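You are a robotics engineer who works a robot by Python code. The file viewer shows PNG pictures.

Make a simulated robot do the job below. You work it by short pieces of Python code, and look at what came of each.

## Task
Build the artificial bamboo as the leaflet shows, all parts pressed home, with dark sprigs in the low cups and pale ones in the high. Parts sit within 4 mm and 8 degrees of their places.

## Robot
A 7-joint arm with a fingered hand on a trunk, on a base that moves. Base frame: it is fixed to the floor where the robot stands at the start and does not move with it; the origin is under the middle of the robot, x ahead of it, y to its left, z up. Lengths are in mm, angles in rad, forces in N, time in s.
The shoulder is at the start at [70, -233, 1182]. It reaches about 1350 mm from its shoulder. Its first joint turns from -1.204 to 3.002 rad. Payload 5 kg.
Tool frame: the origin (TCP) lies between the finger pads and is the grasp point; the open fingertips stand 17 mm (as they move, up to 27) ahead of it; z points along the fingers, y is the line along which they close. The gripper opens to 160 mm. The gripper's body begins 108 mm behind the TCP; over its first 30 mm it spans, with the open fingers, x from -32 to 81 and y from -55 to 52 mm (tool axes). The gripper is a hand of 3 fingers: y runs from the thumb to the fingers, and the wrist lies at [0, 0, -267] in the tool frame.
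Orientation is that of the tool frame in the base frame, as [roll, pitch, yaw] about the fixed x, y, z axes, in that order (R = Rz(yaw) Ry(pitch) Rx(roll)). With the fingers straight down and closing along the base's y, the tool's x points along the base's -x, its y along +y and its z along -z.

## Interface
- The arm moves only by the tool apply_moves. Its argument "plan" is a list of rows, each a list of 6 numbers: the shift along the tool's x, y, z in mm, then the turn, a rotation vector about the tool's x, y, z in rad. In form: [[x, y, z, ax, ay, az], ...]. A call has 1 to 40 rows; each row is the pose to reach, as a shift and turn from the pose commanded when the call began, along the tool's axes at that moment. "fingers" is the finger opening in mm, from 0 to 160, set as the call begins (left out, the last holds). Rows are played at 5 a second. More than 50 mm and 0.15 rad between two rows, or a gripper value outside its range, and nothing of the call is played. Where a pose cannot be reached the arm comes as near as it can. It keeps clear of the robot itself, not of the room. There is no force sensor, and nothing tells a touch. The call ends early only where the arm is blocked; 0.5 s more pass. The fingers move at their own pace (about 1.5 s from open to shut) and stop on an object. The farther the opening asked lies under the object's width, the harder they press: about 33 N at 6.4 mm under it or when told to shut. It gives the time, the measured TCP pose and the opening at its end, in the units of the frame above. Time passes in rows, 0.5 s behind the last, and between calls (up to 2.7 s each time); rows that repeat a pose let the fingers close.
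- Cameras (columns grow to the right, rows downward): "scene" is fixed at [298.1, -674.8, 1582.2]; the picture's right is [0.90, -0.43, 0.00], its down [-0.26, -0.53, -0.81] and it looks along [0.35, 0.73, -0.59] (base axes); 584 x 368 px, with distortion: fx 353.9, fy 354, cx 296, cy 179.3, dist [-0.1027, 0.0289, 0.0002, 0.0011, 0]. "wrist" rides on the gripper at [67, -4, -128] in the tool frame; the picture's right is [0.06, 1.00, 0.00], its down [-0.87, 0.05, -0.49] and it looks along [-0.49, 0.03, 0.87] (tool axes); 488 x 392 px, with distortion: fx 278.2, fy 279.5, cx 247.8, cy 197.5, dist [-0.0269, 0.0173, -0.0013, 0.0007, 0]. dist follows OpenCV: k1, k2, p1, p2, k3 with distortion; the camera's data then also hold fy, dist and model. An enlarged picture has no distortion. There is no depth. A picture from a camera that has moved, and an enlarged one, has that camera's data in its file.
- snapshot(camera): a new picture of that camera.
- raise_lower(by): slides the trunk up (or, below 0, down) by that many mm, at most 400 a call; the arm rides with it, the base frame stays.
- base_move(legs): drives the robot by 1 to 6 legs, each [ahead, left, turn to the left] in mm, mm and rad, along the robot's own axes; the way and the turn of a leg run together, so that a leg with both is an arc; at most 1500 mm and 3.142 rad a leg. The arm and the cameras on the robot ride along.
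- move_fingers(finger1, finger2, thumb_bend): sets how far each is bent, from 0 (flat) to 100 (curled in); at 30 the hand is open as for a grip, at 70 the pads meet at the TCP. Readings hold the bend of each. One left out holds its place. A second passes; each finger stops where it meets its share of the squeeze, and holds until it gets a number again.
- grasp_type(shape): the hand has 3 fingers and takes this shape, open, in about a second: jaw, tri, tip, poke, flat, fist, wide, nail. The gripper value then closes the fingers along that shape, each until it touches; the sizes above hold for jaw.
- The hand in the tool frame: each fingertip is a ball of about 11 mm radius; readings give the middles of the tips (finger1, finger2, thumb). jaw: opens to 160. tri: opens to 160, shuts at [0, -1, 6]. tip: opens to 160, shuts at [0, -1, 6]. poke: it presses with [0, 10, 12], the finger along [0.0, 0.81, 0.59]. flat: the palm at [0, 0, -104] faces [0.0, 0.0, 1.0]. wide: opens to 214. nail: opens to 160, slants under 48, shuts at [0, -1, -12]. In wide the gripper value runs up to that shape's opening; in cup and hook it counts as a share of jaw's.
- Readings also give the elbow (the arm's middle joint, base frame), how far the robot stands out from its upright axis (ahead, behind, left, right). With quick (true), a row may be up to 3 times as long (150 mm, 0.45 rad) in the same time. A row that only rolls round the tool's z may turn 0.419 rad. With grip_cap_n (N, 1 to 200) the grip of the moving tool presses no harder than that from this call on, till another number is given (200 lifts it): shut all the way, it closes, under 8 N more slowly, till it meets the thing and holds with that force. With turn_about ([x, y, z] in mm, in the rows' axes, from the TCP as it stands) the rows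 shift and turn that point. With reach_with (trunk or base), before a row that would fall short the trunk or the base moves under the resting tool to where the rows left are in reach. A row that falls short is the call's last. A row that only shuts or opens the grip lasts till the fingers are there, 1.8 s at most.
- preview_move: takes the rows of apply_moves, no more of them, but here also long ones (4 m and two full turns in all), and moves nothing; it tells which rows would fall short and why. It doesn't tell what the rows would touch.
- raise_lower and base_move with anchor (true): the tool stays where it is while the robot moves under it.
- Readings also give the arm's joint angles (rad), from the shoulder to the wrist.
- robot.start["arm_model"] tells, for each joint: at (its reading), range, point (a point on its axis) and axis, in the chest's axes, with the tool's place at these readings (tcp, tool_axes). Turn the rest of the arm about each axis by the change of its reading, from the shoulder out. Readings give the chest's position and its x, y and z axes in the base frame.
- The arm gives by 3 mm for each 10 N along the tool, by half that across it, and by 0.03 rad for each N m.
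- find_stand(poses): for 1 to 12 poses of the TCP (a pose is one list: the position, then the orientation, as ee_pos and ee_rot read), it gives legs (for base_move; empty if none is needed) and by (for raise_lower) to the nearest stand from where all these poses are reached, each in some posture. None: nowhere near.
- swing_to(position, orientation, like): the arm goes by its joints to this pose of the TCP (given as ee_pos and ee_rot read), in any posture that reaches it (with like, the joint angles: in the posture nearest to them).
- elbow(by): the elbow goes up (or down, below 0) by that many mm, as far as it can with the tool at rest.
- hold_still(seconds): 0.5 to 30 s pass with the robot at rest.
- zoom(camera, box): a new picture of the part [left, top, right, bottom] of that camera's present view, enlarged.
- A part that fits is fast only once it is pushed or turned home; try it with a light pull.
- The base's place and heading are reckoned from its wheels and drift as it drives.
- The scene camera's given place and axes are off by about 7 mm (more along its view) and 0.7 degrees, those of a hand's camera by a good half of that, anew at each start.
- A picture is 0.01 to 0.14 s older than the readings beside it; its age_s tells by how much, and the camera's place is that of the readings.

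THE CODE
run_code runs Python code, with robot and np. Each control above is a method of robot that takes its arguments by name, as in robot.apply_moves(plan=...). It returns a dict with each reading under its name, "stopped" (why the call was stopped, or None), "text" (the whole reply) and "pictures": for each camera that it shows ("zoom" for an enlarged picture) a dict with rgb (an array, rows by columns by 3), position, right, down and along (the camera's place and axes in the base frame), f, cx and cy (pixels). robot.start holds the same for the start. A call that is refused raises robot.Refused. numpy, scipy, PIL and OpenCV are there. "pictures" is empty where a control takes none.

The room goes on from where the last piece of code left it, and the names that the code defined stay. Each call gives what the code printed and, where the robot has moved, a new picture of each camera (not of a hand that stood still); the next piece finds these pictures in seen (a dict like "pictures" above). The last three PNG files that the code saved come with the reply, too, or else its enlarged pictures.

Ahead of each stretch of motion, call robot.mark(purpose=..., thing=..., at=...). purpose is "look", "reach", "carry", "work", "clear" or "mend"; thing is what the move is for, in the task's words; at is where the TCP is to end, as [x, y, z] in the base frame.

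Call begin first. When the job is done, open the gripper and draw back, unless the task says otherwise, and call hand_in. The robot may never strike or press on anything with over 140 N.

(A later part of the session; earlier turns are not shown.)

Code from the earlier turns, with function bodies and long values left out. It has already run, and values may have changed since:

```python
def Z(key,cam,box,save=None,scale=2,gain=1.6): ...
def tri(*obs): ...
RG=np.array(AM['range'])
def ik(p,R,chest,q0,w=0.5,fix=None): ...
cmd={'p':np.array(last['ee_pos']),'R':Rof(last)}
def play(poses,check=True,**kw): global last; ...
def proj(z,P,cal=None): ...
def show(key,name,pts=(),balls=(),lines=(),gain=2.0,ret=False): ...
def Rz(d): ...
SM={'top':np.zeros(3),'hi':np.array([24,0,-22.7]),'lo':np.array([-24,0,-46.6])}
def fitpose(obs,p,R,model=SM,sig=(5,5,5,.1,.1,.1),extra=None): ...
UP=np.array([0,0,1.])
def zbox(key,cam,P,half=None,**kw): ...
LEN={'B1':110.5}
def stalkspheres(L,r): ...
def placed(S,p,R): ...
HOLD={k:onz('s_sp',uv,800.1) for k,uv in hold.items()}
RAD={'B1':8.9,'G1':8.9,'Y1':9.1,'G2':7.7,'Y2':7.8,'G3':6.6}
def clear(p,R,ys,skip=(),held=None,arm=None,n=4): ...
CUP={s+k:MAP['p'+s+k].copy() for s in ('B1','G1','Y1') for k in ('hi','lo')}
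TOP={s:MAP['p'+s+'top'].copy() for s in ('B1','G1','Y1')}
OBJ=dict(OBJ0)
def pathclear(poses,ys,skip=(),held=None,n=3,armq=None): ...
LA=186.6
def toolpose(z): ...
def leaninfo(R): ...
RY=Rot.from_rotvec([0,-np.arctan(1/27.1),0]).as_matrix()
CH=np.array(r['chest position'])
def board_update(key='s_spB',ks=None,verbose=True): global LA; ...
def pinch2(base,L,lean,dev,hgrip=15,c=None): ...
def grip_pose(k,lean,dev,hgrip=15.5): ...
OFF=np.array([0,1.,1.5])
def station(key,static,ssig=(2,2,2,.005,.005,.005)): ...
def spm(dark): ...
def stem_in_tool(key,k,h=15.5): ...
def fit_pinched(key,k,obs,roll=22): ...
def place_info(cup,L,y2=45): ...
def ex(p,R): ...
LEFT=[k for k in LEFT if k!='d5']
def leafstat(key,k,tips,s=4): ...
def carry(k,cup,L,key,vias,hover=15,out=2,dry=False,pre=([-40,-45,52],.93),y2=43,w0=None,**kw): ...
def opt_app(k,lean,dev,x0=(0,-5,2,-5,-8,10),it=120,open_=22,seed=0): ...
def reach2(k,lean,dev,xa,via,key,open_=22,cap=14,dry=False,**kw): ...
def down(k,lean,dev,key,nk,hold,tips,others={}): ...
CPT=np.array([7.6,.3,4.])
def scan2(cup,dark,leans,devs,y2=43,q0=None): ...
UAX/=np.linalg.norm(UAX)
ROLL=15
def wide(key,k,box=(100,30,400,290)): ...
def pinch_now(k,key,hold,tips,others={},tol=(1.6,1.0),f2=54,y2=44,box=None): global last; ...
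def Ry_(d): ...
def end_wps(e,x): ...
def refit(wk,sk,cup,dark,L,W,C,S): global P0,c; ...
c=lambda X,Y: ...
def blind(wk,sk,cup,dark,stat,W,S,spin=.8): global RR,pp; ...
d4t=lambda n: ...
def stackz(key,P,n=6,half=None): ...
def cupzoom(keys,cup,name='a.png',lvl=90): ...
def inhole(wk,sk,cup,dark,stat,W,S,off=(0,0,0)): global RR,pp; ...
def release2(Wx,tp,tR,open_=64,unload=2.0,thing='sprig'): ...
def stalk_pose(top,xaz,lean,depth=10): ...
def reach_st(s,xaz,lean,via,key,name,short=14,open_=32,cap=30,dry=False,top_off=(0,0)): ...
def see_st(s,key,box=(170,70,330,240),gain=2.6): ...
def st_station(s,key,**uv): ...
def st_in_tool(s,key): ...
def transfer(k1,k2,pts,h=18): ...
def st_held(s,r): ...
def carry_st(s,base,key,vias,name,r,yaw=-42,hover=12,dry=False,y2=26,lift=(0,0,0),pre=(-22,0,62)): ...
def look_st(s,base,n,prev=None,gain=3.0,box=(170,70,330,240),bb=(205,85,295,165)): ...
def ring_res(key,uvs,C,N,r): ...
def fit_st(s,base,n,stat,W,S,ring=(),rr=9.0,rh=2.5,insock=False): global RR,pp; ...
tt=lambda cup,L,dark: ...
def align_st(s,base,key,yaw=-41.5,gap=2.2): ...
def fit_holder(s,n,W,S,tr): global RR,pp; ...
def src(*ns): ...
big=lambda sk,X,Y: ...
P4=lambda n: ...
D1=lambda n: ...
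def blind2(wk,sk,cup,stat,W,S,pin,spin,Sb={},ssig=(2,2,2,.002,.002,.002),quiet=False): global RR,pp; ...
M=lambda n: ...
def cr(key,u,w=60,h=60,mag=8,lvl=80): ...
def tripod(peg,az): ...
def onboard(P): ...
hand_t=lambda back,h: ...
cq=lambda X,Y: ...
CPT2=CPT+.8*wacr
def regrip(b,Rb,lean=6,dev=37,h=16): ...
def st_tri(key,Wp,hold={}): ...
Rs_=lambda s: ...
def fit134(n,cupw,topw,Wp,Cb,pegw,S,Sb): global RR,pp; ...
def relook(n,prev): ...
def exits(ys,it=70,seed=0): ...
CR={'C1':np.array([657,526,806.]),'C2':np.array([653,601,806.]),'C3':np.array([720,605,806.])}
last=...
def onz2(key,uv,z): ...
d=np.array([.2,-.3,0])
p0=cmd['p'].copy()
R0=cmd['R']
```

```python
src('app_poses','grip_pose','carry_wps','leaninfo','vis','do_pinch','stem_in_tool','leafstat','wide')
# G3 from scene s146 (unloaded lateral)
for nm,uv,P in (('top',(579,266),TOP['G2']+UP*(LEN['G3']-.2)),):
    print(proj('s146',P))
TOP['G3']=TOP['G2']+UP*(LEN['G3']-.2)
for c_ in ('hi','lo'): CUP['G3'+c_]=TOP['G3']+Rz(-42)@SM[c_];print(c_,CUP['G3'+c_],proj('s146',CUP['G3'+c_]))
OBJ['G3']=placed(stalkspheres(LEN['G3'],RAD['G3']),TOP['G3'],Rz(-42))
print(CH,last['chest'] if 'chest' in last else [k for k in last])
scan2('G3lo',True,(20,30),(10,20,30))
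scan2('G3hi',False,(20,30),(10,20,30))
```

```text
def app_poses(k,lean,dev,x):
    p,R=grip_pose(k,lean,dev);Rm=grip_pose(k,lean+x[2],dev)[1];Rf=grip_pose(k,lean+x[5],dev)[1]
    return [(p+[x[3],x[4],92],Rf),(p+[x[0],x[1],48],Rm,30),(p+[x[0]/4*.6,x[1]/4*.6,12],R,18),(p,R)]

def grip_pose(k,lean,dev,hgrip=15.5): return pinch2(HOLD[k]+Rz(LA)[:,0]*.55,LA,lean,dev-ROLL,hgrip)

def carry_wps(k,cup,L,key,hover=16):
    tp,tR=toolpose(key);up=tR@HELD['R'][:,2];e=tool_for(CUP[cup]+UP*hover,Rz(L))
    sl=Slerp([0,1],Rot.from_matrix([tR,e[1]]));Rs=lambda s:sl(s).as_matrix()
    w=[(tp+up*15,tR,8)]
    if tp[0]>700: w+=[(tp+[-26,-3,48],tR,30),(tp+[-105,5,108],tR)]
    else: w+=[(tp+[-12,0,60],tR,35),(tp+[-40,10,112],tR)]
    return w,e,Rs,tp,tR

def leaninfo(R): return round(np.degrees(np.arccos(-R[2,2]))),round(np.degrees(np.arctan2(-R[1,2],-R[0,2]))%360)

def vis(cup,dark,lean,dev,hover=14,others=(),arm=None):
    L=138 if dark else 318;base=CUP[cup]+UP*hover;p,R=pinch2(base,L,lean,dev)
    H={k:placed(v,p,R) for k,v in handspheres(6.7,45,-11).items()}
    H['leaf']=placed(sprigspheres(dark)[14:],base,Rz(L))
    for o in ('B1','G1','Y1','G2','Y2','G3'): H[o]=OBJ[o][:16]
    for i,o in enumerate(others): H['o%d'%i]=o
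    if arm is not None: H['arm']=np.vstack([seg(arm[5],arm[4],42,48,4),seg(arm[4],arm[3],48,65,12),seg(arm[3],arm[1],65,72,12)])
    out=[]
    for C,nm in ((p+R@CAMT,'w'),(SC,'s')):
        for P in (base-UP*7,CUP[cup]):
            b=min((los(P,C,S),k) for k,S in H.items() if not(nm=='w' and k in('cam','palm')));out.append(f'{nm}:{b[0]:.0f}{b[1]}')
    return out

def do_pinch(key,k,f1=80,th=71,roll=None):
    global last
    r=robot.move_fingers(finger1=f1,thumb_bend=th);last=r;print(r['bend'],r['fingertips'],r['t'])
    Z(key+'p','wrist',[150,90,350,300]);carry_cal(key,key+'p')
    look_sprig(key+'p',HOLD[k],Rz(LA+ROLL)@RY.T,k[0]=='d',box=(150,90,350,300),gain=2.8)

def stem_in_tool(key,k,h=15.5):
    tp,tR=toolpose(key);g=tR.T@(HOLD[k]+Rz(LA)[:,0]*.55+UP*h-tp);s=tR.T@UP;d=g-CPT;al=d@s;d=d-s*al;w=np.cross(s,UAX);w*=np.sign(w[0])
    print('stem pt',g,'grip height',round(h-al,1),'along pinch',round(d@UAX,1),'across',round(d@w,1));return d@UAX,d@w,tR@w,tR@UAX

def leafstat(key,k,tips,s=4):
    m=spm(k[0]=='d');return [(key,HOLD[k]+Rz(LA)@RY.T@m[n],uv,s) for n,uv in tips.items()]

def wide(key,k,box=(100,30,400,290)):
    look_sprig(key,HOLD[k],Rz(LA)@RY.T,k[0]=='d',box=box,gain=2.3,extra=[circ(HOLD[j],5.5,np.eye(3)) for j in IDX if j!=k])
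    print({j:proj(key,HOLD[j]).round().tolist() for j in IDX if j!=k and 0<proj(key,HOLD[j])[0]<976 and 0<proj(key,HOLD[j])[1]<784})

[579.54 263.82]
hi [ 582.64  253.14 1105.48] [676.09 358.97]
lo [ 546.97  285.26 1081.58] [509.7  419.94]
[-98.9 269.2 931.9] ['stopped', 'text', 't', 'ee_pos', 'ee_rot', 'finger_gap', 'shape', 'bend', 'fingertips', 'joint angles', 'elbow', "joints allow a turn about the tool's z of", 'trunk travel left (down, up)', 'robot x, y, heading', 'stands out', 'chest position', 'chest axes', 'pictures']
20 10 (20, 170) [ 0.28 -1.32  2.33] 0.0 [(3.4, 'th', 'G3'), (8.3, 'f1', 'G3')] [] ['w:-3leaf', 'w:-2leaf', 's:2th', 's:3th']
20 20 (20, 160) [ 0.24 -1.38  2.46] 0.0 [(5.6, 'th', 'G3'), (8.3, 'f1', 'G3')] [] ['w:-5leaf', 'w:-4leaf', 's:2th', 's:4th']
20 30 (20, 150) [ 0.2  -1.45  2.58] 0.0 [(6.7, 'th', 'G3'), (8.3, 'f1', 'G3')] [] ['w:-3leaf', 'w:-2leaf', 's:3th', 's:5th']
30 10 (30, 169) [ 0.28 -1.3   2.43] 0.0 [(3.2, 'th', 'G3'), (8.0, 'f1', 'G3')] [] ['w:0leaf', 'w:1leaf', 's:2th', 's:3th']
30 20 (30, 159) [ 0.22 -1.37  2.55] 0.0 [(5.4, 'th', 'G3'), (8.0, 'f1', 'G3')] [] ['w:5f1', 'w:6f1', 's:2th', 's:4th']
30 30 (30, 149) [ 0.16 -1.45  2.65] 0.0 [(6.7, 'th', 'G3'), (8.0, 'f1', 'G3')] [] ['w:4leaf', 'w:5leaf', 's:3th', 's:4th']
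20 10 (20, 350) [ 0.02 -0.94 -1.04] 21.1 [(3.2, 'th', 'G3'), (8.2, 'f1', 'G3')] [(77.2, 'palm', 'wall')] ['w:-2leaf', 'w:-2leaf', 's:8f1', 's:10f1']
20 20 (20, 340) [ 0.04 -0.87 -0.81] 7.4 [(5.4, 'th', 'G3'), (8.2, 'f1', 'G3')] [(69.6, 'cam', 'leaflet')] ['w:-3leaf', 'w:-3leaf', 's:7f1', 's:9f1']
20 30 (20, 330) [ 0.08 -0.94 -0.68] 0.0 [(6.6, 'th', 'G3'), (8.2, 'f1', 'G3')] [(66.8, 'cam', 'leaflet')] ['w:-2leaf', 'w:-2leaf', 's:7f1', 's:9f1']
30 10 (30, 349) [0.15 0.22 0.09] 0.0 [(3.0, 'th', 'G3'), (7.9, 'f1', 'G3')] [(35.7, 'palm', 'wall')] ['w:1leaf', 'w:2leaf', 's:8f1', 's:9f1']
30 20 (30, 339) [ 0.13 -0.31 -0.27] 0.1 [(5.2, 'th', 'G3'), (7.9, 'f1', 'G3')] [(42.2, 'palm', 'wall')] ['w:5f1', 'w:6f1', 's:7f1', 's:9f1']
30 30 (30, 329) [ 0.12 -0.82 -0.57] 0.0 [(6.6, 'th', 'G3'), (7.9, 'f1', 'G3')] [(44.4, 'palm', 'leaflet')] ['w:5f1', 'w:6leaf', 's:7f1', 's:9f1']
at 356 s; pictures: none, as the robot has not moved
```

```python
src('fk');print(RG,last['trunk travel left (down, up)'],last['chest position'],last['joint angles'])
board_update('s_spC',ks=LEFT)
print({k:HOLD[k] for k in LEFT},LA,ROLL)
P={}
P['d2 pick']=(grip_pose('d2',30,21),np.array([2.0,0.1,-2,2,-1.3,.3,2.8]))
P['p2 pick']=(grip_pose('p2',30,21),np.array([2.0,0.1,-2,2,-1.3,.3,2.8]))
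P['G3lo']=(pinch2(CUP['G3lo'],138,30,21,16),np.array([2.6,0.1,-2,2,-1.3,.3,2.8]))
P['G3hi']=(pinch2(CUP['G3hi'],318,30,21,16),np.array([2.4,.4,-2.1,1.7,-1.1,1,-.6]))
P['G3hi+55']=(pinch2(CUP['G3hi']+UP*65,318,30,21,16),np.array([2.4,.4,-2.1,1.7,-1.1,1,-.6]))
for dz in (0,60,120,180):
    print('dz',dz)
    for n,((p,R),q0) in P.items():
        q,e,pts=ik(p,R,CH+UP*dz,q0,w=1);print('  ',n,q.round(2),round(e,1),'elbow',pts[3].round())
```

```text
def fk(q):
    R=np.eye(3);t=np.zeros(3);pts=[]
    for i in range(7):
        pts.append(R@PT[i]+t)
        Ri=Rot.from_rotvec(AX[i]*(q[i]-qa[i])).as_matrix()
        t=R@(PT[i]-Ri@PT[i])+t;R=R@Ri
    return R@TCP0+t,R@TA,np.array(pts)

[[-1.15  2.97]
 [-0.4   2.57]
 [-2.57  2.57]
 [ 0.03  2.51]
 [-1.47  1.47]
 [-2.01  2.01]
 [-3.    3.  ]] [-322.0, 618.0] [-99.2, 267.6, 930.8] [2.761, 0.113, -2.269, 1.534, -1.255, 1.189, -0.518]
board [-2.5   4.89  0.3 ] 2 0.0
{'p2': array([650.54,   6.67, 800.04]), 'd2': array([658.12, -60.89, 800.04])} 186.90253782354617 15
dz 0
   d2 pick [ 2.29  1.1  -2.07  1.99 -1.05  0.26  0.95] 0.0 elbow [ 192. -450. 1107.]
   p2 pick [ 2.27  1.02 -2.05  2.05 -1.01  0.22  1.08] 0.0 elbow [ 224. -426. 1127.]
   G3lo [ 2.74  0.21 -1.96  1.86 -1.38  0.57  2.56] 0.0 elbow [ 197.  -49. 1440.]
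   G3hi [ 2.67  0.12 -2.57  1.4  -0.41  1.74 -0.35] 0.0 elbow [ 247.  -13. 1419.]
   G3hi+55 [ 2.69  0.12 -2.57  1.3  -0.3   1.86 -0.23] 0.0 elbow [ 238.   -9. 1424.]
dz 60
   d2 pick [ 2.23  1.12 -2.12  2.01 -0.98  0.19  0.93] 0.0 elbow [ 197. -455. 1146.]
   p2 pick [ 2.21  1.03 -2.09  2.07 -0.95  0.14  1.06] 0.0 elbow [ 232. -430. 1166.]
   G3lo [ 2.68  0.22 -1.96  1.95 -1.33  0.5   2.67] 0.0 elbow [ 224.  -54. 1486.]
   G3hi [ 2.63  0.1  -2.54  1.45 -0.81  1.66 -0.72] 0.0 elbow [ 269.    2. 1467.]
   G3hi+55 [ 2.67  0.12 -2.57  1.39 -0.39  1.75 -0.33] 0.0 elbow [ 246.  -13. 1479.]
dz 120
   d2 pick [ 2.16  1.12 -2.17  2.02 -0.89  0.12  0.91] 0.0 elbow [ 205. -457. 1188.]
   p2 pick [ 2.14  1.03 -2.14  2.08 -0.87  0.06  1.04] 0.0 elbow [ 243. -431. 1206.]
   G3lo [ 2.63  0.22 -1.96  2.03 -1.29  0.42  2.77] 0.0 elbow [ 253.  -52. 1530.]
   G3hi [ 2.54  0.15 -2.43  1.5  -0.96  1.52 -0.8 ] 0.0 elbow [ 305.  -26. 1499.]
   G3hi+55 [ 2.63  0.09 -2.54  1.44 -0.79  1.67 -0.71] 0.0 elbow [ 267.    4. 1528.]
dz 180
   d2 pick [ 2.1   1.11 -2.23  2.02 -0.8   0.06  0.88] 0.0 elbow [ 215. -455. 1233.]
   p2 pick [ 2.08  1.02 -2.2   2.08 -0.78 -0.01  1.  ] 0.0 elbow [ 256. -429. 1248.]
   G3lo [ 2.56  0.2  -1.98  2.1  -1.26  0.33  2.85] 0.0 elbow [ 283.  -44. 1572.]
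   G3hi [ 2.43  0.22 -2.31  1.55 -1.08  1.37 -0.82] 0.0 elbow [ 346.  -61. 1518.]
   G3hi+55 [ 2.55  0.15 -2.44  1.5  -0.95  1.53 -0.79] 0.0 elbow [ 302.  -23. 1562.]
at 356 s; pictures: 1172_zoom.png
```

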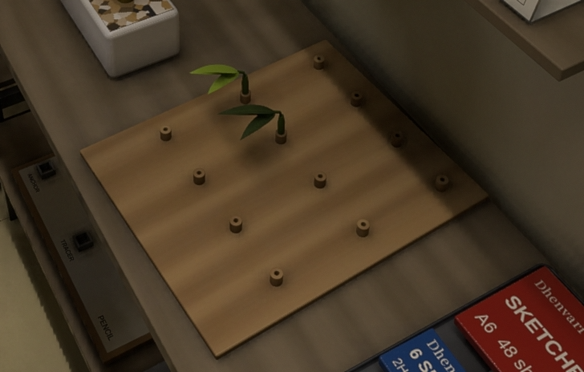

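```python
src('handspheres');print(CPT,UAX,CR,OFF)
def pinchc(base,az,lean,hgrip=14,c=None):
    """pinch on an upright stem, the wrist leaning toward azimuth az"""
    w=np.cross([0,0,-1.],UAX);w/=np.linalg.norm(w);w*=np.sign(w[0]);up=np.cross(UAX,w);up*=-np.sign(up[2])
    a=np.radians(lean);s=up*np.cos(a)-w*np.sin(a);w2=w*np.cos(a)+up*np.sin(a)
    R=Rz(az-np.degrees(np.arctan2(UAX[1],UAX[0]))*0)@np.column_stack([UAX,w2,s]).T
    R=Rz(az-np.degrees(np.arctan2(-R[1,2],-R[0,2])))@R
    return np.array(base)+UP*hgrip-R@(CPT if c is None else c),R
for dz in (0,110):
  for nm,B in list(CR.items())+[(k,TOP[k]) for k in ('B1','G3','Y2')]:
    for az in (180,210):
        p,R=pinchc(B,az,45);q,e,pts=ik(p,R,CH+UP*dz,np.array([2.6,0.1,-2,2,-1.3,.3,2.5]),w=1)
        print(dz,nm,az,leaninfo(R),q.round(2),round(e,1),clear(p,R,(9,44,-11),arm=pts,skip=[nm] if nm[0]=='C' else [],n=3))
```

```text
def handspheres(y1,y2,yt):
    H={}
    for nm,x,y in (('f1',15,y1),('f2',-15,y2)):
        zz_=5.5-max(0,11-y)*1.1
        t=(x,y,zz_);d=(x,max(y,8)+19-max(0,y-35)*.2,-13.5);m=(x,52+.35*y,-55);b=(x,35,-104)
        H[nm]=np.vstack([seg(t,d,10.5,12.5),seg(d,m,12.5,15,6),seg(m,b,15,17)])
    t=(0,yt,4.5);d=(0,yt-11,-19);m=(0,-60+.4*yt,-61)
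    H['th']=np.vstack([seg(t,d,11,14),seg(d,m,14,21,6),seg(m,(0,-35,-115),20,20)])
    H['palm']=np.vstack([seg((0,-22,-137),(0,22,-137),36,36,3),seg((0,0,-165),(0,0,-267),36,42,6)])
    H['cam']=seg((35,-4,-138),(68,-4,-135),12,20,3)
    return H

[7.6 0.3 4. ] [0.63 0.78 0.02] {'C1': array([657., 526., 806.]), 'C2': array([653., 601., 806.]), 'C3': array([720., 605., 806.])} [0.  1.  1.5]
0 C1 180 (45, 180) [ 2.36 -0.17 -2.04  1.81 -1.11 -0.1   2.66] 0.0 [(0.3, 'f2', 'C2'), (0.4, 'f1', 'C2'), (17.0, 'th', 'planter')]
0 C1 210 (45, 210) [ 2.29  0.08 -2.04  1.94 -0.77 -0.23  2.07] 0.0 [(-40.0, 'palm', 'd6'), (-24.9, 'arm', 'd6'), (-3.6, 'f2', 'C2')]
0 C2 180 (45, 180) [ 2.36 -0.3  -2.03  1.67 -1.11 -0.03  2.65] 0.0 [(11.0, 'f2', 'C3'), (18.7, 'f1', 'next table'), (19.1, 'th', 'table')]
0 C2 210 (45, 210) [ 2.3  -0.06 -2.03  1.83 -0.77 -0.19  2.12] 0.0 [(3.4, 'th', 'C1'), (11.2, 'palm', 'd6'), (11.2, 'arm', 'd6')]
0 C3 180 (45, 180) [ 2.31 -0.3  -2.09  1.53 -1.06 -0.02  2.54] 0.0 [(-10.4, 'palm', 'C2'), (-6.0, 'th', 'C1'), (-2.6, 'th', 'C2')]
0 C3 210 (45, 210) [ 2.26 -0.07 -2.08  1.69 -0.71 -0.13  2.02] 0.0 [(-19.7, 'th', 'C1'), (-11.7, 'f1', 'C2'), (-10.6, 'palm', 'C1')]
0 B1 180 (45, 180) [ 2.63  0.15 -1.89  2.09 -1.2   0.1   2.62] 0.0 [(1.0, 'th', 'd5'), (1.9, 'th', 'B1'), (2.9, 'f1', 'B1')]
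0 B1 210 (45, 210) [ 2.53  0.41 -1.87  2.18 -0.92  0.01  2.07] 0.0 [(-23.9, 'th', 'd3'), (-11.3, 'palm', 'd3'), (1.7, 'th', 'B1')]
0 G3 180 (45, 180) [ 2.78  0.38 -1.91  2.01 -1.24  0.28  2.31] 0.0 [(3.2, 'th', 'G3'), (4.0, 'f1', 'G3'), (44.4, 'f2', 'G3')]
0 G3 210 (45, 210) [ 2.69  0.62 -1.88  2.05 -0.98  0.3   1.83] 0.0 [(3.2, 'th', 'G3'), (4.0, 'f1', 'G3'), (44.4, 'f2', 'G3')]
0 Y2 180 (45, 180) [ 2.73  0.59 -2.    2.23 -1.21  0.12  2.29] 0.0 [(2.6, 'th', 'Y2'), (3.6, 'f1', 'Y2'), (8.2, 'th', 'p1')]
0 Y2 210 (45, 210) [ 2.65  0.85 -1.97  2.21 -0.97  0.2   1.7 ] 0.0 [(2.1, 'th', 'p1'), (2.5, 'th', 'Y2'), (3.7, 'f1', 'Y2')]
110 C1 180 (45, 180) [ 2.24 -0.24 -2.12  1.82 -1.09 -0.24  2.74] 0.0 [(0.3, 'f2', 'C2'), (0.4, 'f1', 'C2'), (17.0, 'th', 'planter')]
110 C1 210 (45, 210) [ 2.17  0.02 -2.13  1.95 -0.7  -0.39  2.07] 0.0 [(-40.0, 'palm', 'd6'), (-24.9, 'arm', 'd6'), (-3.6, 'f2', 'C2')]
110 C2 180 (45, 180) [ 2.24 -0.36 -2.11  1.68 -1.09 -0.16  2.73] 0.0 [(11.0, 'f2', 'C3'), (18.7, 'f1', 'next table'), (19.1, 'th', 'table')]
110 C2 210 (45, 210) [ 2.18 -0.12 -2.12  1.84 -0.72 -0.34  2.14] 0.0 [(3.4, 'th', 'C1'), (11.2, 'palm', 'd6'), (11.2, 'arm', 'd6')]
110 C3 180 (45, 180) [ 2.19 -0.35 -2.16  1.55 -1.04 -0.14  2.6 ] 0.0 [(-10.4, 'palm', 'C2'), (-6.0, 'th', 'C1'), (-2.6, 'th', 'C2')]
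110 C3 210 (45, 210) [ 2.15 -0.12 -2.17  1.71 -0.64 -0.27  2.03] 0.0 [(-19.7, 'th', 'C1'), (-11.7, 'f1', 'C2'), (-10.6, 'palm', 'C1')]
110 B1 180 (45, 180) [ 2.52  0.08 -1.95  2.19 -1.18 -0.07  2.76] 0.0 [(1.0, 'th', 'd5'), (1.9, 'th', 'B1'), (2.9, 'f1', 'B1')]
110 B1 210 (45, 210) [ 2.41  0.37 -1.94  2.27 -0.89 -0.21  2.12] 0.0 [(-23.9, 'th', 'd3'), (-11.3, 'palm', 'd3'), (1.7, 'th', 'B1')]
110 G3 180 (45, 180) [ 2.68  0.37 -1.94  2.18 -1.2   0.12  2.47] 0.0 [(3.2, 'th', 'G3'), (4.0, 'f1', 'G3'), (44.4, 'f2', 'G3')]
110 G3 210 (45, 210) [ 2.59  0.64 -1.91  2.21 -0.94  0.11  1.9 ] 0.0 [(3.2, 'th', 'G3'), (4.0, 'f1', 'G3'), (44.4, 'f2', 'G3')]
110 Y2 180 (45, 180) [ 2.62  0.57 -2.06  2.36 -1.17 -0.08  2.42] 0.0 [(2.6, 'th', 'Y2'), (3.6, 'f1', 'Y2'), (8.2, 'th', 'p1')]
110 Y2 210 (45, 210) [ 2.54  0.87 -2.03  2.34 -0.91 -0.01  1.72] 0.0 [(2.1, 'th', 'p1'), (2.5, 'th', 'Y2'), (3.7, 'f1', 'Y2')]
at 356 s; pictures: none, as the robot has not moved
```

```python
tp,tR=toolpose('w147')
print(pathclear([(tp+UP*s,tR) for s in range(0,100,5)],(27,27,-28),n=4))
robot.mark(purpose='clear',thing='top green stalk piece',at=list(cmd['p']+OFF+UP*98))
play([(cmd['p']-UP*2.4,cmd['R'])],grip_cap_n=3)
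play([(cmd['p'].copy(),cmd['R'])],fingers=32)
z0=last['ee_pos'][2];c0=np.array(last['chest position'])
r=robot.raise_lower(by=100);last=r
print(r['text'][:600])
cmd['p']=cmd['p']+UP*100;CH=CH+UP*100
print(np.array(r['ee_pos'])-cmd['p'],np.array(r['chest position'])-c0)
zbox('s148','scene',TOP['G2']+UP*45)
show('s148','a.png',gain=3,pts=[TOP['G3'],CUP['G3hi'],CUP['G3lo']])
Z('w148','wrist',[170,40,330,200]);show('w148','b.png',gain=2.7,pts=[TOP['G3'],CUP['G3hi'],CUP['G3lo']])
```

```text
[(7.6, 'f1', 'G3'), (13.7, 'th', 'G3'), (16.2, 'f2', 'G3'), (42.5, 'th', 'p3')]
t 356.2 n 1 ee [565.3, 275.9, 1121.7] err [-3.2  0.6  2.7] [ 0.21 -0.37  0.32] gap 16.8 tips [[14.9, 13.1, 1.3], [-15.0, 27.0, 6.1], [-0.4, -14.6, 6.1]] q [ 2.76  0.12 -2.26  1.54 -1.25  1.18 -0.51] stop None
t 356.9 n 1 ee [567.8, 277.3, 1120.7] err [-0.7  2.   1.7] [ 0.21 -0.31  0.32] gap 21.0 tips [[15.0, 16.7, 3.7], [-15.3, 29.7, 6.5], [0.0, -18.5, 6.8]] q [ 2.76  0.12 -2.27  1.54 -1.25  1.19 -0.52] stop None
t: 358.7
ee_pos: [568.2, 275.5, 1218.8]
ee_rot: [3.133, -0.005, -1.461]
finger_gap: 32.1
shape: tip
bend: [62.0, 62.0, 62.0]
fingertips: [[14.7, 25.7, 5.5], [-14.7, 26.8, 6.1], [-0.1, -28.6, 5.6]]
joint angles: [2.765, 0.112, -2.276, 1.539, -1.237, 1.192, -0.508]
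elbow: [199.2, 2.2, 1546.3]
trunk travel left (down, up): [-422.0, 518.0]
robot x, y, heading: [-104.4, 269.3, -0.004]
stands out: [752.0, 280.0, 280.0, 361.0]
chest position: [-98.6, 267.2, 1031.0]
chest axes: [[1.0, -0.0023, -0.0036], [0.0023, 1.0, 0.002], [0.0036, -0.002, 1.0]]
[-0.32  0.2  -0.17] [  1.1  -0.2 100. ]
at 359 s; pictures: scene, wrist, a.png, b.png
```

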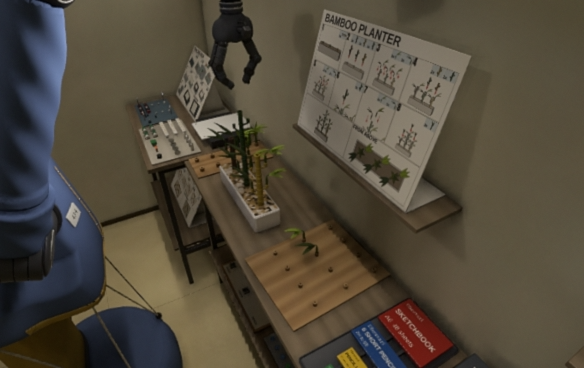

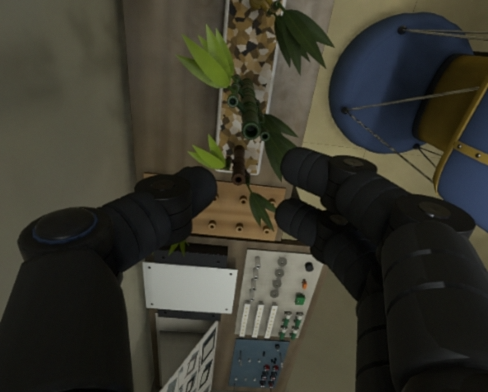

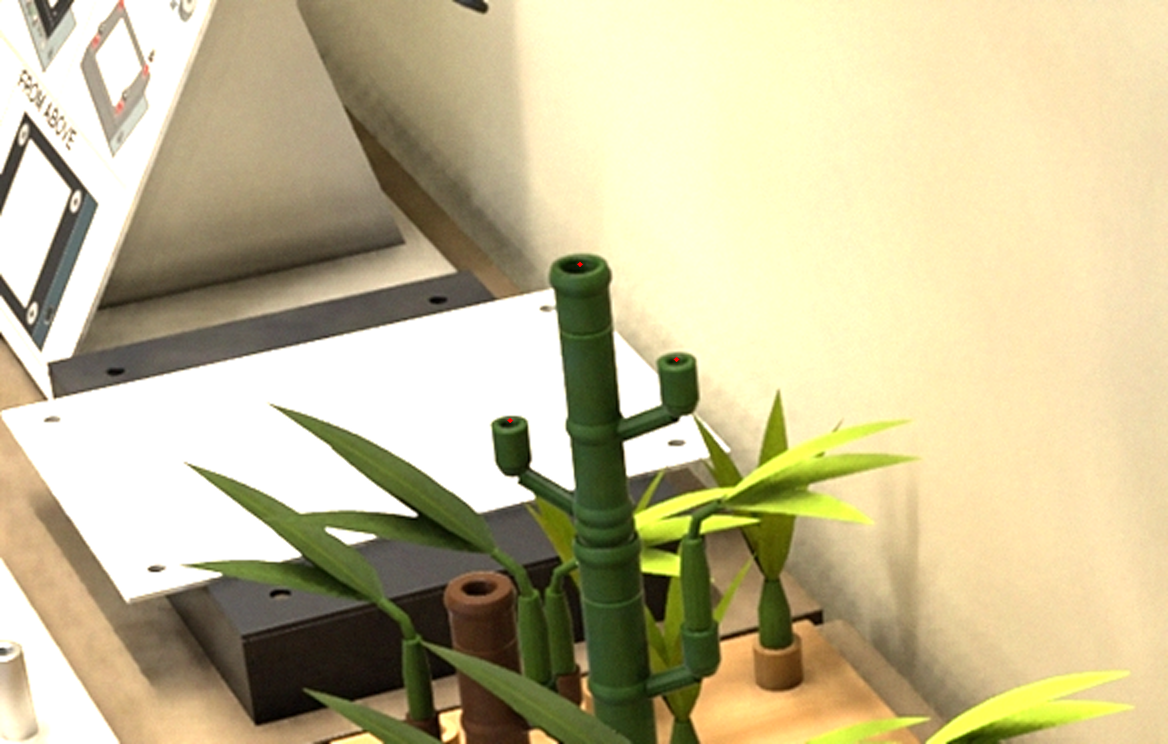

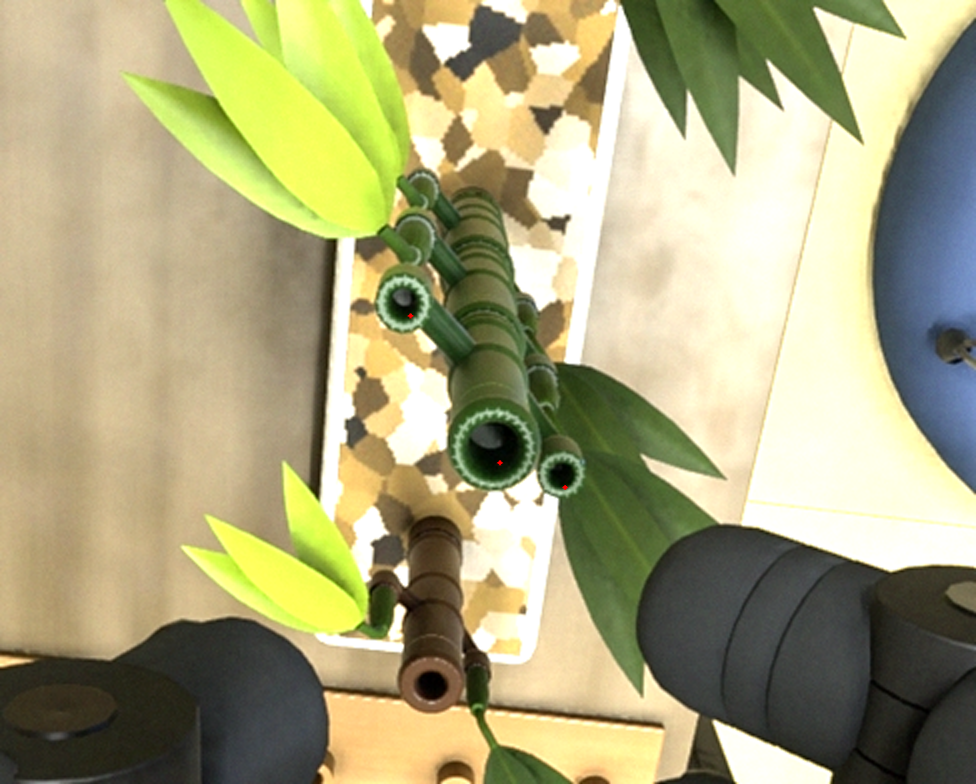

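```python
station('w148',[('w148',TOP['G3'],(493,447),1.5),('w148',TOP['B1'],(432,684),2),('w148',tt('G2hi',0,0),(414,252),4)],ssig=(2,2,2,.002,.002,.002))
for n,P_,uw,us in (('top',TOP['G3'],(493,447),(580,265)),('hi',CUP['G3hi'],(402,303),(677,361)),('lo',CUP['G3lo'],(562,473),(510,423))):
    a,ra=tri(('w148',uw),('s148',us));print(n,a,a-P_,ra)
    if n=='top':TOP['G3']=a
    else: CUP['G3'+n]=a
d=CUP['G3hi']-CUP['G3lo'];print(np.degrees(np.arctan2(d[1],d[0])))
xa=opt_app('d2',30,21)
print(grip_pose('d2',30,21)[0],cmd['p'])
reach2('d2',30,21,xa,[((520,170,1190),.15),((505,20,1075),.55),((585,-45,975),.9)],'w149',dry=True)
```

```text
cam [-1.4   1.82  1.06] [ 0.05 -0.02 -0.01] [0.5, 0.0, -0.5, 0.2, -0.6, 0.2]
top [ 564.91  269.32 1127.79] [ 0.1   0.12 -0.38] [0.02 0.02]
hi [ 583.02  253.77 1104.55] [ 0.37  0.63 -0.92] [0.02 0.02]
lo [ 546.72  285.07 1080.88] [-0.25 -0.19 -0.7 ] [0.19 0.19]
-40.77490682919997
[16.8  5.7  1.4 -0.4 -0.3 -0.3] [(10.7, 'f1', 'd2'), (11.5, 'th', 'd2'), (15.7, 'f1', 'p2'), (26.0, 'f2', 'd2')]
[663.15 -62.94 821.78] [ 568.52  275.3  1218.97]
22 [(9.7, 'f1', 'd2'), (10.3, 'th', 'd2'), (12.0, 'f1', 'p2'), (20.5, 'f2', 'd2'), (22.8, 'th', 'table'), (30.6, 'th', 'h_p5')]
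DRY every row is in reach
at 359 s; pictures: scene, wrist
```

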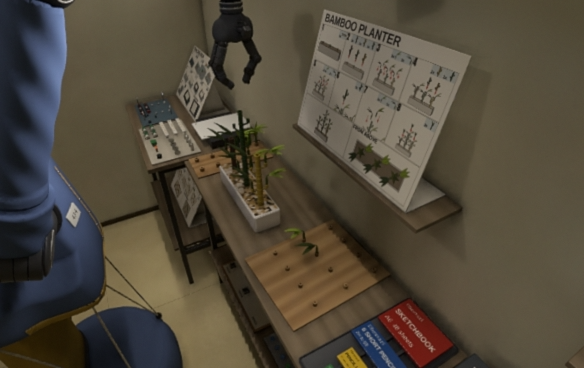

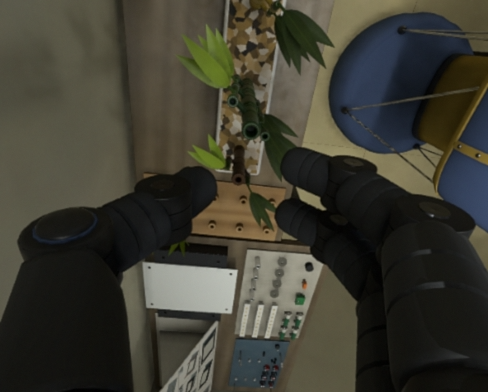

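```python
reach2('d2',30,21,xa,[((530,165,1185),.15),((515,20,1070),.55),((590,-45,972),.9)],'w149')
```

```text
22 [(9.7, 'f1', 'd2'), (10.3, 'th', 'd2'), (12.0, 'f1', 'p2'), (20.5, 'f2', 'd2'), (22.8, 'th', 'table'), (30.6, 'th', 'h_p5')]
t 363.7 n 22 ee [666.7, -61.3, 832.4] err [1.  1.8 0.1] [ 0.13 -0.43  0.12] gap 22.0 tips [[15.0, 21.8, 5.6], [-14.1, 21.2, 6.0], [0.2, -22.8, 5.4]] q [ 2.22  1.11 -2.16  2.03 -0.93  0.15  0.93] stop None
w149 {'h': [380.0, 298.0], 't': [442.0, 439.0], 'b': [472.0, 455.0], 'l': [844.0, 3.0], 'r': [291.0, 84.0], 'm': [771.0, 157.0], 'peg': [365.0, 263.0]}
{'p2': [815.0, 218.0], 'p3': [671.0, 584.0], 'd3': [375.0, 660.0], 'p6': [38.0, 747.0]}
at 364 s; pictures: scene, wrist, a.png
```

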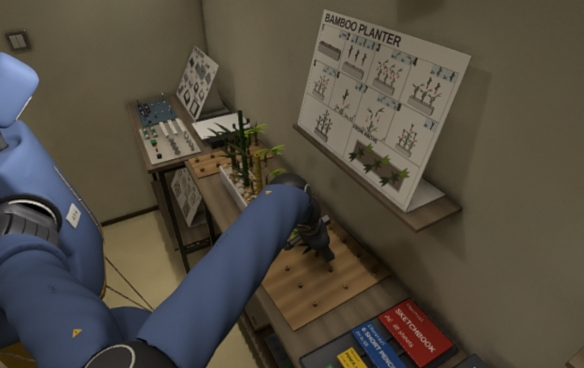

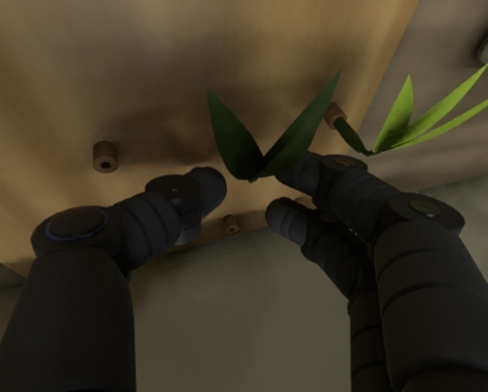

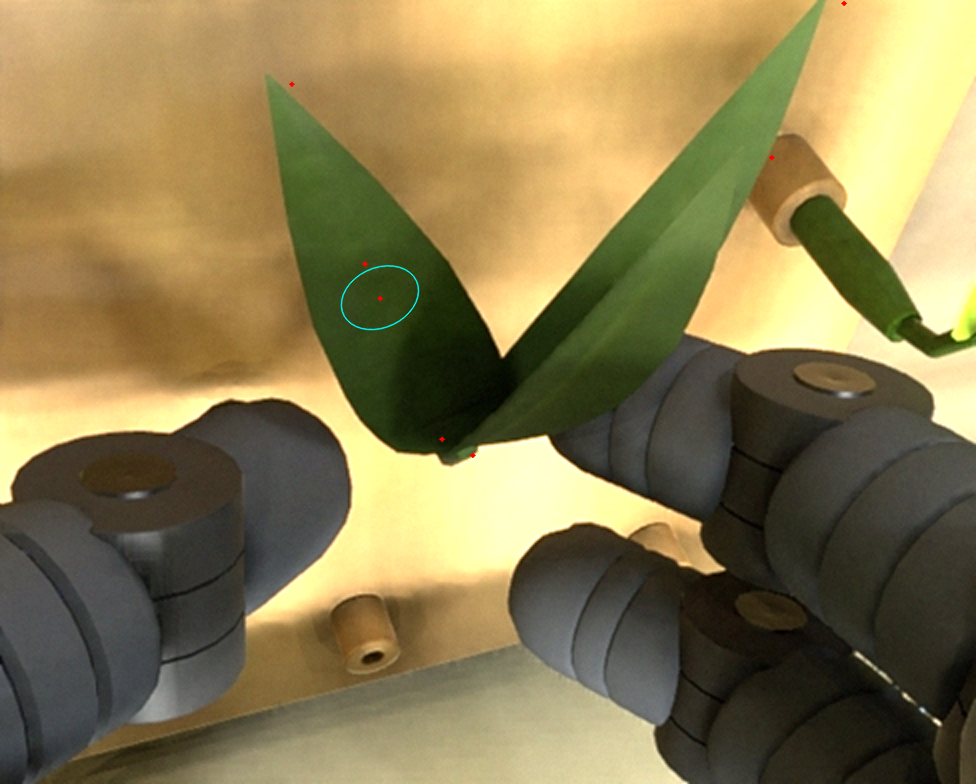

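```python
wide('w149w','d2',box=(80,50,380,290))
```

```text
w149w {'h': [502.0, 302.0], 't': [550.0, 412.0], 'b': [574.0, 425.0], 'l': [865.0, 71.0], 'r': [432.0, 134.0], 'm': [808.0, 192.0], 'peg': [490.0, 275.0]}
{'p2': [842.0, 239.0], 'p3': [729.0, 526.0], 'd3': [498.0, 585.0], 'p5': [89.0, 378.0], 'p6': [234.0, 653.0]}
at 364 s; pictures: a.png
```

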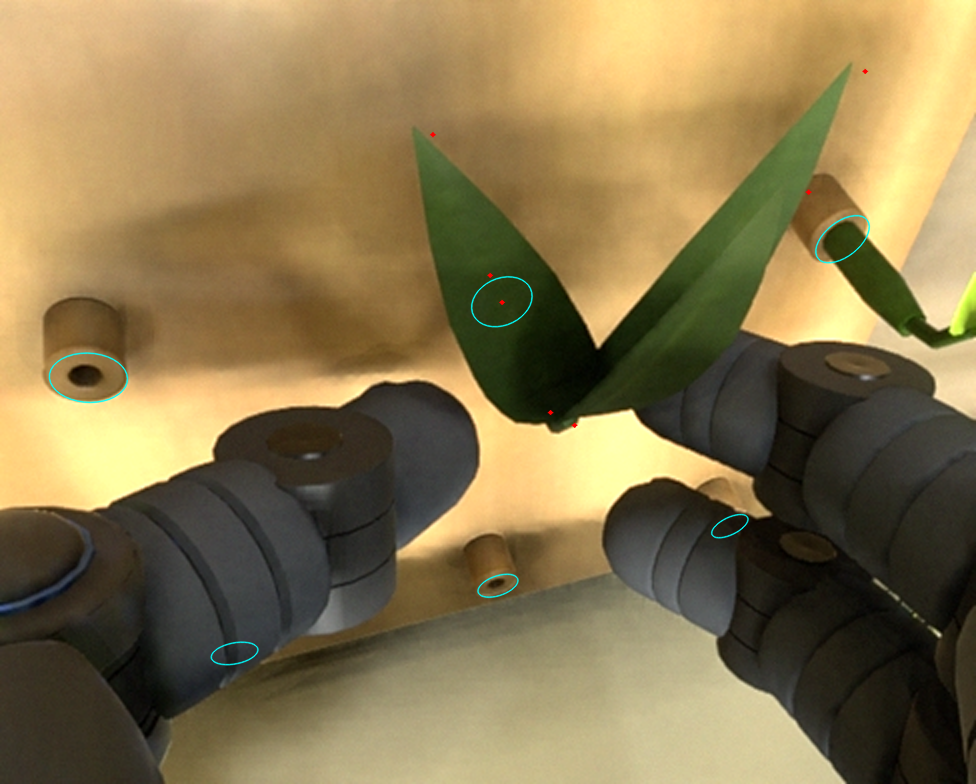

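```python
print(CPT2)
def grip_pose(k,lean,dev,hgrip=15.5): return pinch2(HOLD[k]+Rz(LA)[:,0]*.55,LA,lean,dev-ROLL,hgrip,c=CPT2)
down('d2',30,21,'w149w','w150',None,{'r':(414,126),'l':(852,62)},{'p5':(85,376),'d3':(496,583),'p2':(838,236)})
wide('w150w','d2',box=(60,50,380,306))
```

```text
[ 8.22 -0.2   4.  ]
cam [0.15 1.   0.89] [-0.03  0.05 -0.11] [-0.8, -0.6, -0.5, 0.1, -0.3, -0.1, 1.3, 0.3, 0.2, 0.5]
[-3.02 -2.08 -9.97]
t 364.7 n 3 ee [663.8, -63.1, 824.3] err [1.2 2.1 2. ] [ 0.19 -0.58  0.26] gap 22.0 tips [[15.0, 21.8, 5.6], [-14.1, 21.2, 6.0], [0.2, -22.8, 5.4]] q [ 2.21  1.12 -2.16  2.04 -0.92  0.14  0.93] stop None
w150 {'h': [406.0, 338.0], 't': [473.0, 486.0], 'b': [507.0, 507.0], 'l': [910.0, 72.0], 'r': [348.0, 165.0], 'm': [863.0, 261.0], 'peg': [390.0, 302.0]}
{'p2': [844.0, 252.0], 'p3': [689.0, 611.0], 'd3': [392.0, 690.0], 'p6': [54.0, 780.0]}
w150w {'h': [551.0, 312.0], 't': [600.0, 420.0], 'b': [625.0, 436.0], 'l': [920.0, 117.0], 'r': [509.0, 186.0], 'm': [885.0, 256.0], 'peg': [539.0, 286.0]}
{'p2': [872.0, 249.0], 'p3': [759.0, 512.0], 'd3': [541.0, 570.0], 'p5': [160.0, 389.0], 'p6': [292.0, 636.0], 'd6': [8.0, 713.0]}
at 365 s; pictures: scene, wrist, a.png
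```

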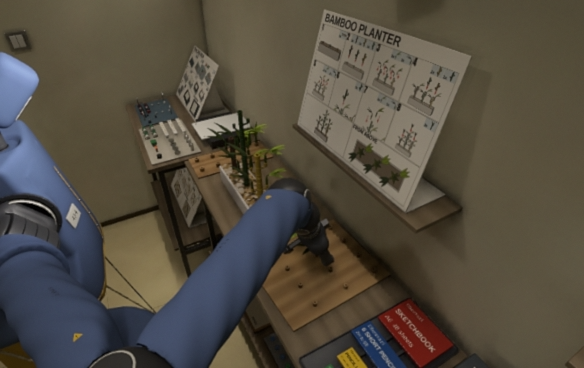

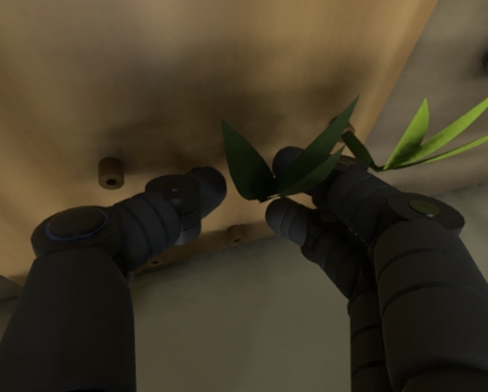

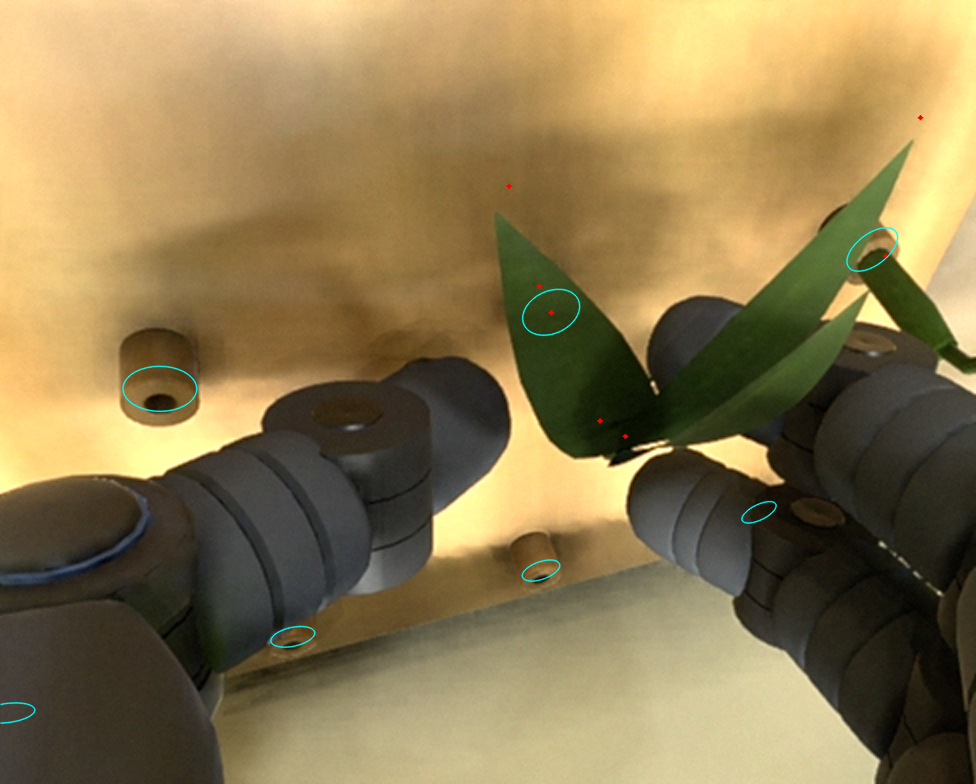

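```python
k='d2';key='w150w'
station(key,[(key,HOLD[j],u,2) for j,u in {'p5':(160,402),'d3':(542,576),'p2':(872,260),'p6':(293,643)}.items()]+leafstat(key,k,{'r':(496,212),'l':(913,140),'m':(867,292)}),ssig=(1.5,1.5,1.5,.002,.002,.002))
print(stem_in_tool(key,k))
# sprig's own pose from the leaves
pp,RR=fitpose([(key,'r',(496,212),3),(key,'l',(913,140),3),(key,'m',(867,292),3),('w149w','r',(414,126),3),('w149w','l',(852,62),3)],HOLD[k],Rz(LA)@RY.T,spm(True),sig=(.5,.5,.5,.06,.06,.1))
tp,tR=toolpose(key);print('stem at 15.5 in tool',tR.T@(pp+RR[:,2]*15.5-tp),pp+RR[:,2]*15.5-(HOLD[k]+Rz(LA)[:,0]*.55+UP*15.5))
```

```text
cam [-1.93  1.05 -1.08] [-0.11 -0.01 -0.16] [-0.2, -0.2, -1.0, 0.5, -1.4, -0.0, -0.1, 0.2, 1.2, 0.2, -0.5, 0.4, 1.2, -0.9]
stem pt [ 8.51 -0.57  4.93] grip height 16.9 along pinch -0.1 across 0.6
(np.float64(-0.09131336060065477), np.float64(0.6141281793813713), array([-0.77, -0.64,  0.  ]), array([-0.64,  0.77, -0.  ]))
fit [657.67 -60.79 800.16] tilt [-1.9  -0.63] yaw -172.9 sd [0.33 0.42 0.43] [0.34 0.29 0.3 ] res [ 0.1  0.2 -0.7  0.3  0.1 -0.5  0.1  0.1  0.2  0.3]
stem at 15.5 in tool [ 8.86 -0.51  4.68] [-0.43 -0.01  0.11]
at 365 s; pictures: none, as the robot has not moved
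```

```python
pinch_now('d2','w150w',None,{'r':(496,212),'l':(913,140),'m':(867,292)},{'p5':(160,402),'d3':(542,576),'p2':(872,260),'p6':(293,643)},box=(100,30,400,290))
```

```text
cam [-1.93  1.05 -1.08] [-0.11 -0.01 -0.16] [-0.2, -0.2, -1.0, 0.5, -1.4, -0.0, -0.1, 0.2, 1.2, 0.2, -0.5, 0.4, 1.2, -0.9]
stem pt [ 8.51 -0.57  4.93] grip height 16.9 along pinch -0.1 across 0.6
[(7.7, 'f1', 'p2'), (9.4, 'th', 'd2'), (9.4, 'f1', 'd2')]
[71.0, 54.0, 70.0] [[15.0, 9.0, 2.7], [-15.3, 42.1, 6.1], [0.3, -10.4, 4.9]] 367.1
w150wp {'h': [452.0, 247.0], 't': [509.0, 382.0], 'b': [523.0, 408.0], 'l': [701.0, 23.0], 'r': [174.0, 236.0], 'm': [529.0, 308.0], 'peg': [437.0, 213.0]}
w150wp {'h': [459.0, 380.0], 't': [507.0, 489.0], 'b': [532.0, 506.0], 'l': [822.0, 199.0], 'r': [414.0, 271.0], 'm': [785.0, 347.0], 'peg': [447.0, 354.0]}
{'p2': [778.0, 316.0], 'p3': [667.0, 573.0], 'd3': [450.0, 632.0], 'p5': [72.0, 458.0], 'p6': [204.0, 698.0]}
at 367 s; pictures: scene, wrist, a.png
```

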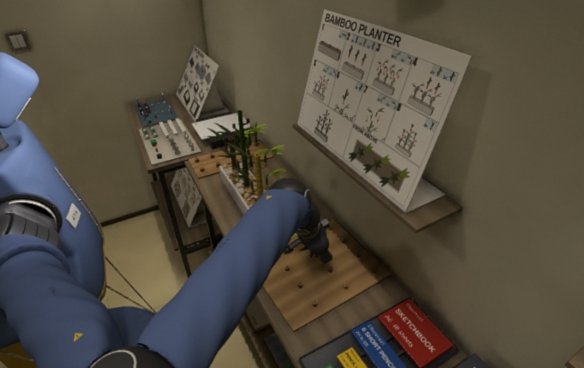

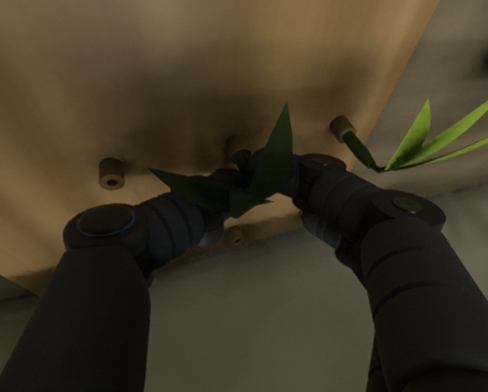

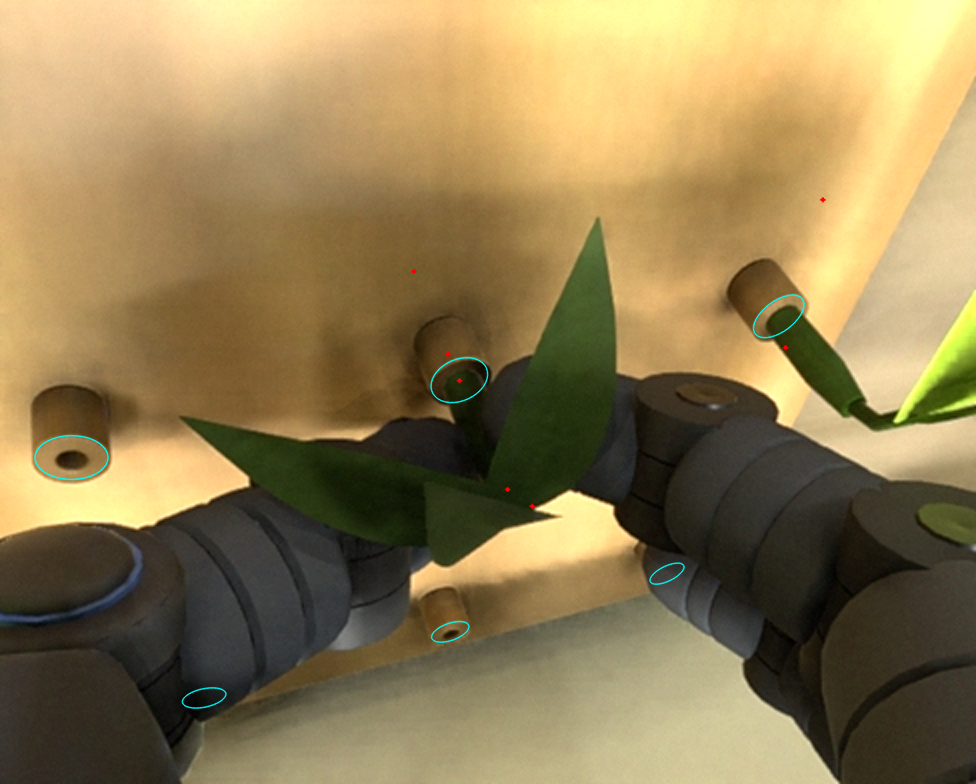

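```python
key='w150wp'
station(key,[(key,HOLD[j],u,2) for j,u in {'p5':(71,460),'d3':(451,633),'p2':(780,317),'d2':(460,381)}.items()],ssig=(1.5,1.5,1.5,.002,.002,.002))
pp,RR=fit_pinched(key,'d2',[('l',(598,217),3),('r',(180,416),3),('m',(426,483),5)],roll=22)
Z('w150c','wrist',[190,120,310,240])
show('w150c','a.png',gain=5,pts=[pp+RR@v for v in spm(True).values()])
place_info('G3lo',138)
```

```text
cam [-1.33  0.54 -1.73] [ 0.01  0.04 -0.02] [0.1, -0.5, -0.5, 0.1, 0.0, 0.0, 0.2, 0.0]
fit [657.9  -60.95 800.84] tilt [-1.68 -1.64] yaw -152.9 sd [0.53 0.57 0.77] [0.46 0.5  0.45] res [-0.1  0.2  0.1  0.1 -0.  -0.3 -0.3 -0.1  0. ]
grip pt [ 8.57 -0.14  3.43] stem [-0.35  0.31 -0.88] line.stem 2.7
G3lo (28, 153) [ 2.63  0.2  -1.97  1.97 -1.33  0.49  2.78] 0.0 [(5.9, 'th', 'G3'), (6.5, 'f1', 'G3'), (13.9, 'f2', 'G3'), (31.9, 'f1', 'd3'), (34.0, 'th', 'd3')]
at 367 s; pictures: a.png
```

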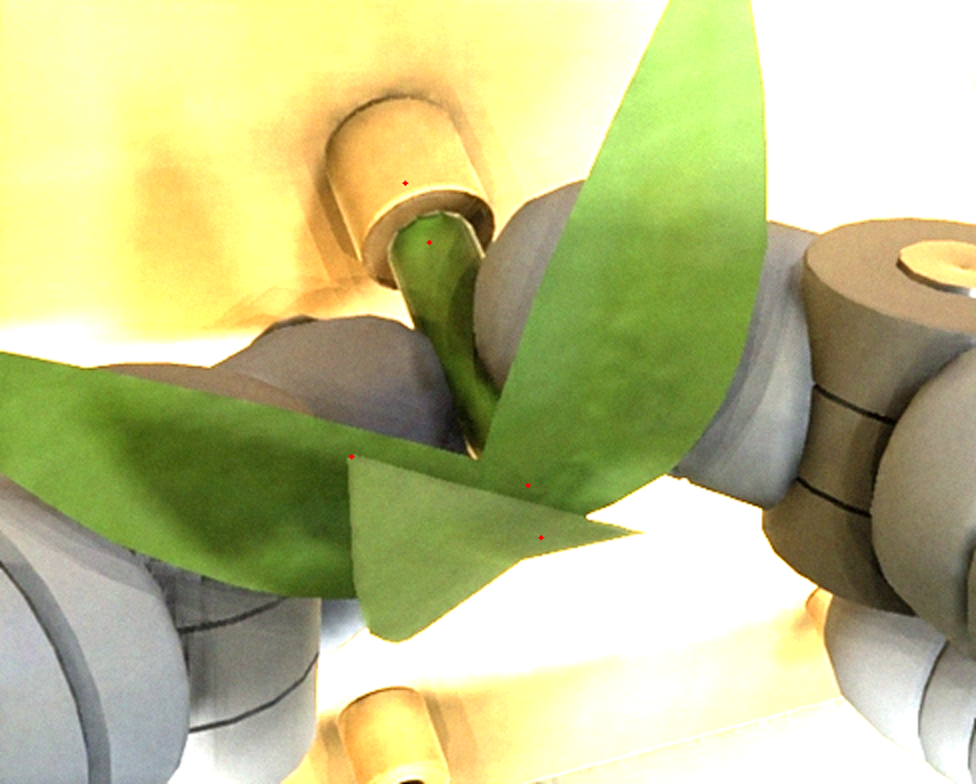

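```python
LEFT.remove('d2');OBJ['h_d2']=OBJ['h_d1']-np.r_[HOLD['d1'],0]+np.r_[HOLD['d2'],0]
carry('d2','G3lo',138,'w150wp',[((545,20,1040),.3),((510,150,1135),.7)],pre=([-25,-15,55],.97),out=1.5,dry=True)
```

```text
21 [(3.0, 'held', 'G3'), (7.8, 'th', 'G3'), (12.0, 'f2', 'G3'), (12.2, 'held', 'h_d2'), (13.0, 'f1', 'G3'), (23.1, 'f1', 'p2'), (25.4, 'held', 'table')]
DRY every row is in reach
at 367 s; pictures: scene, wrist
```

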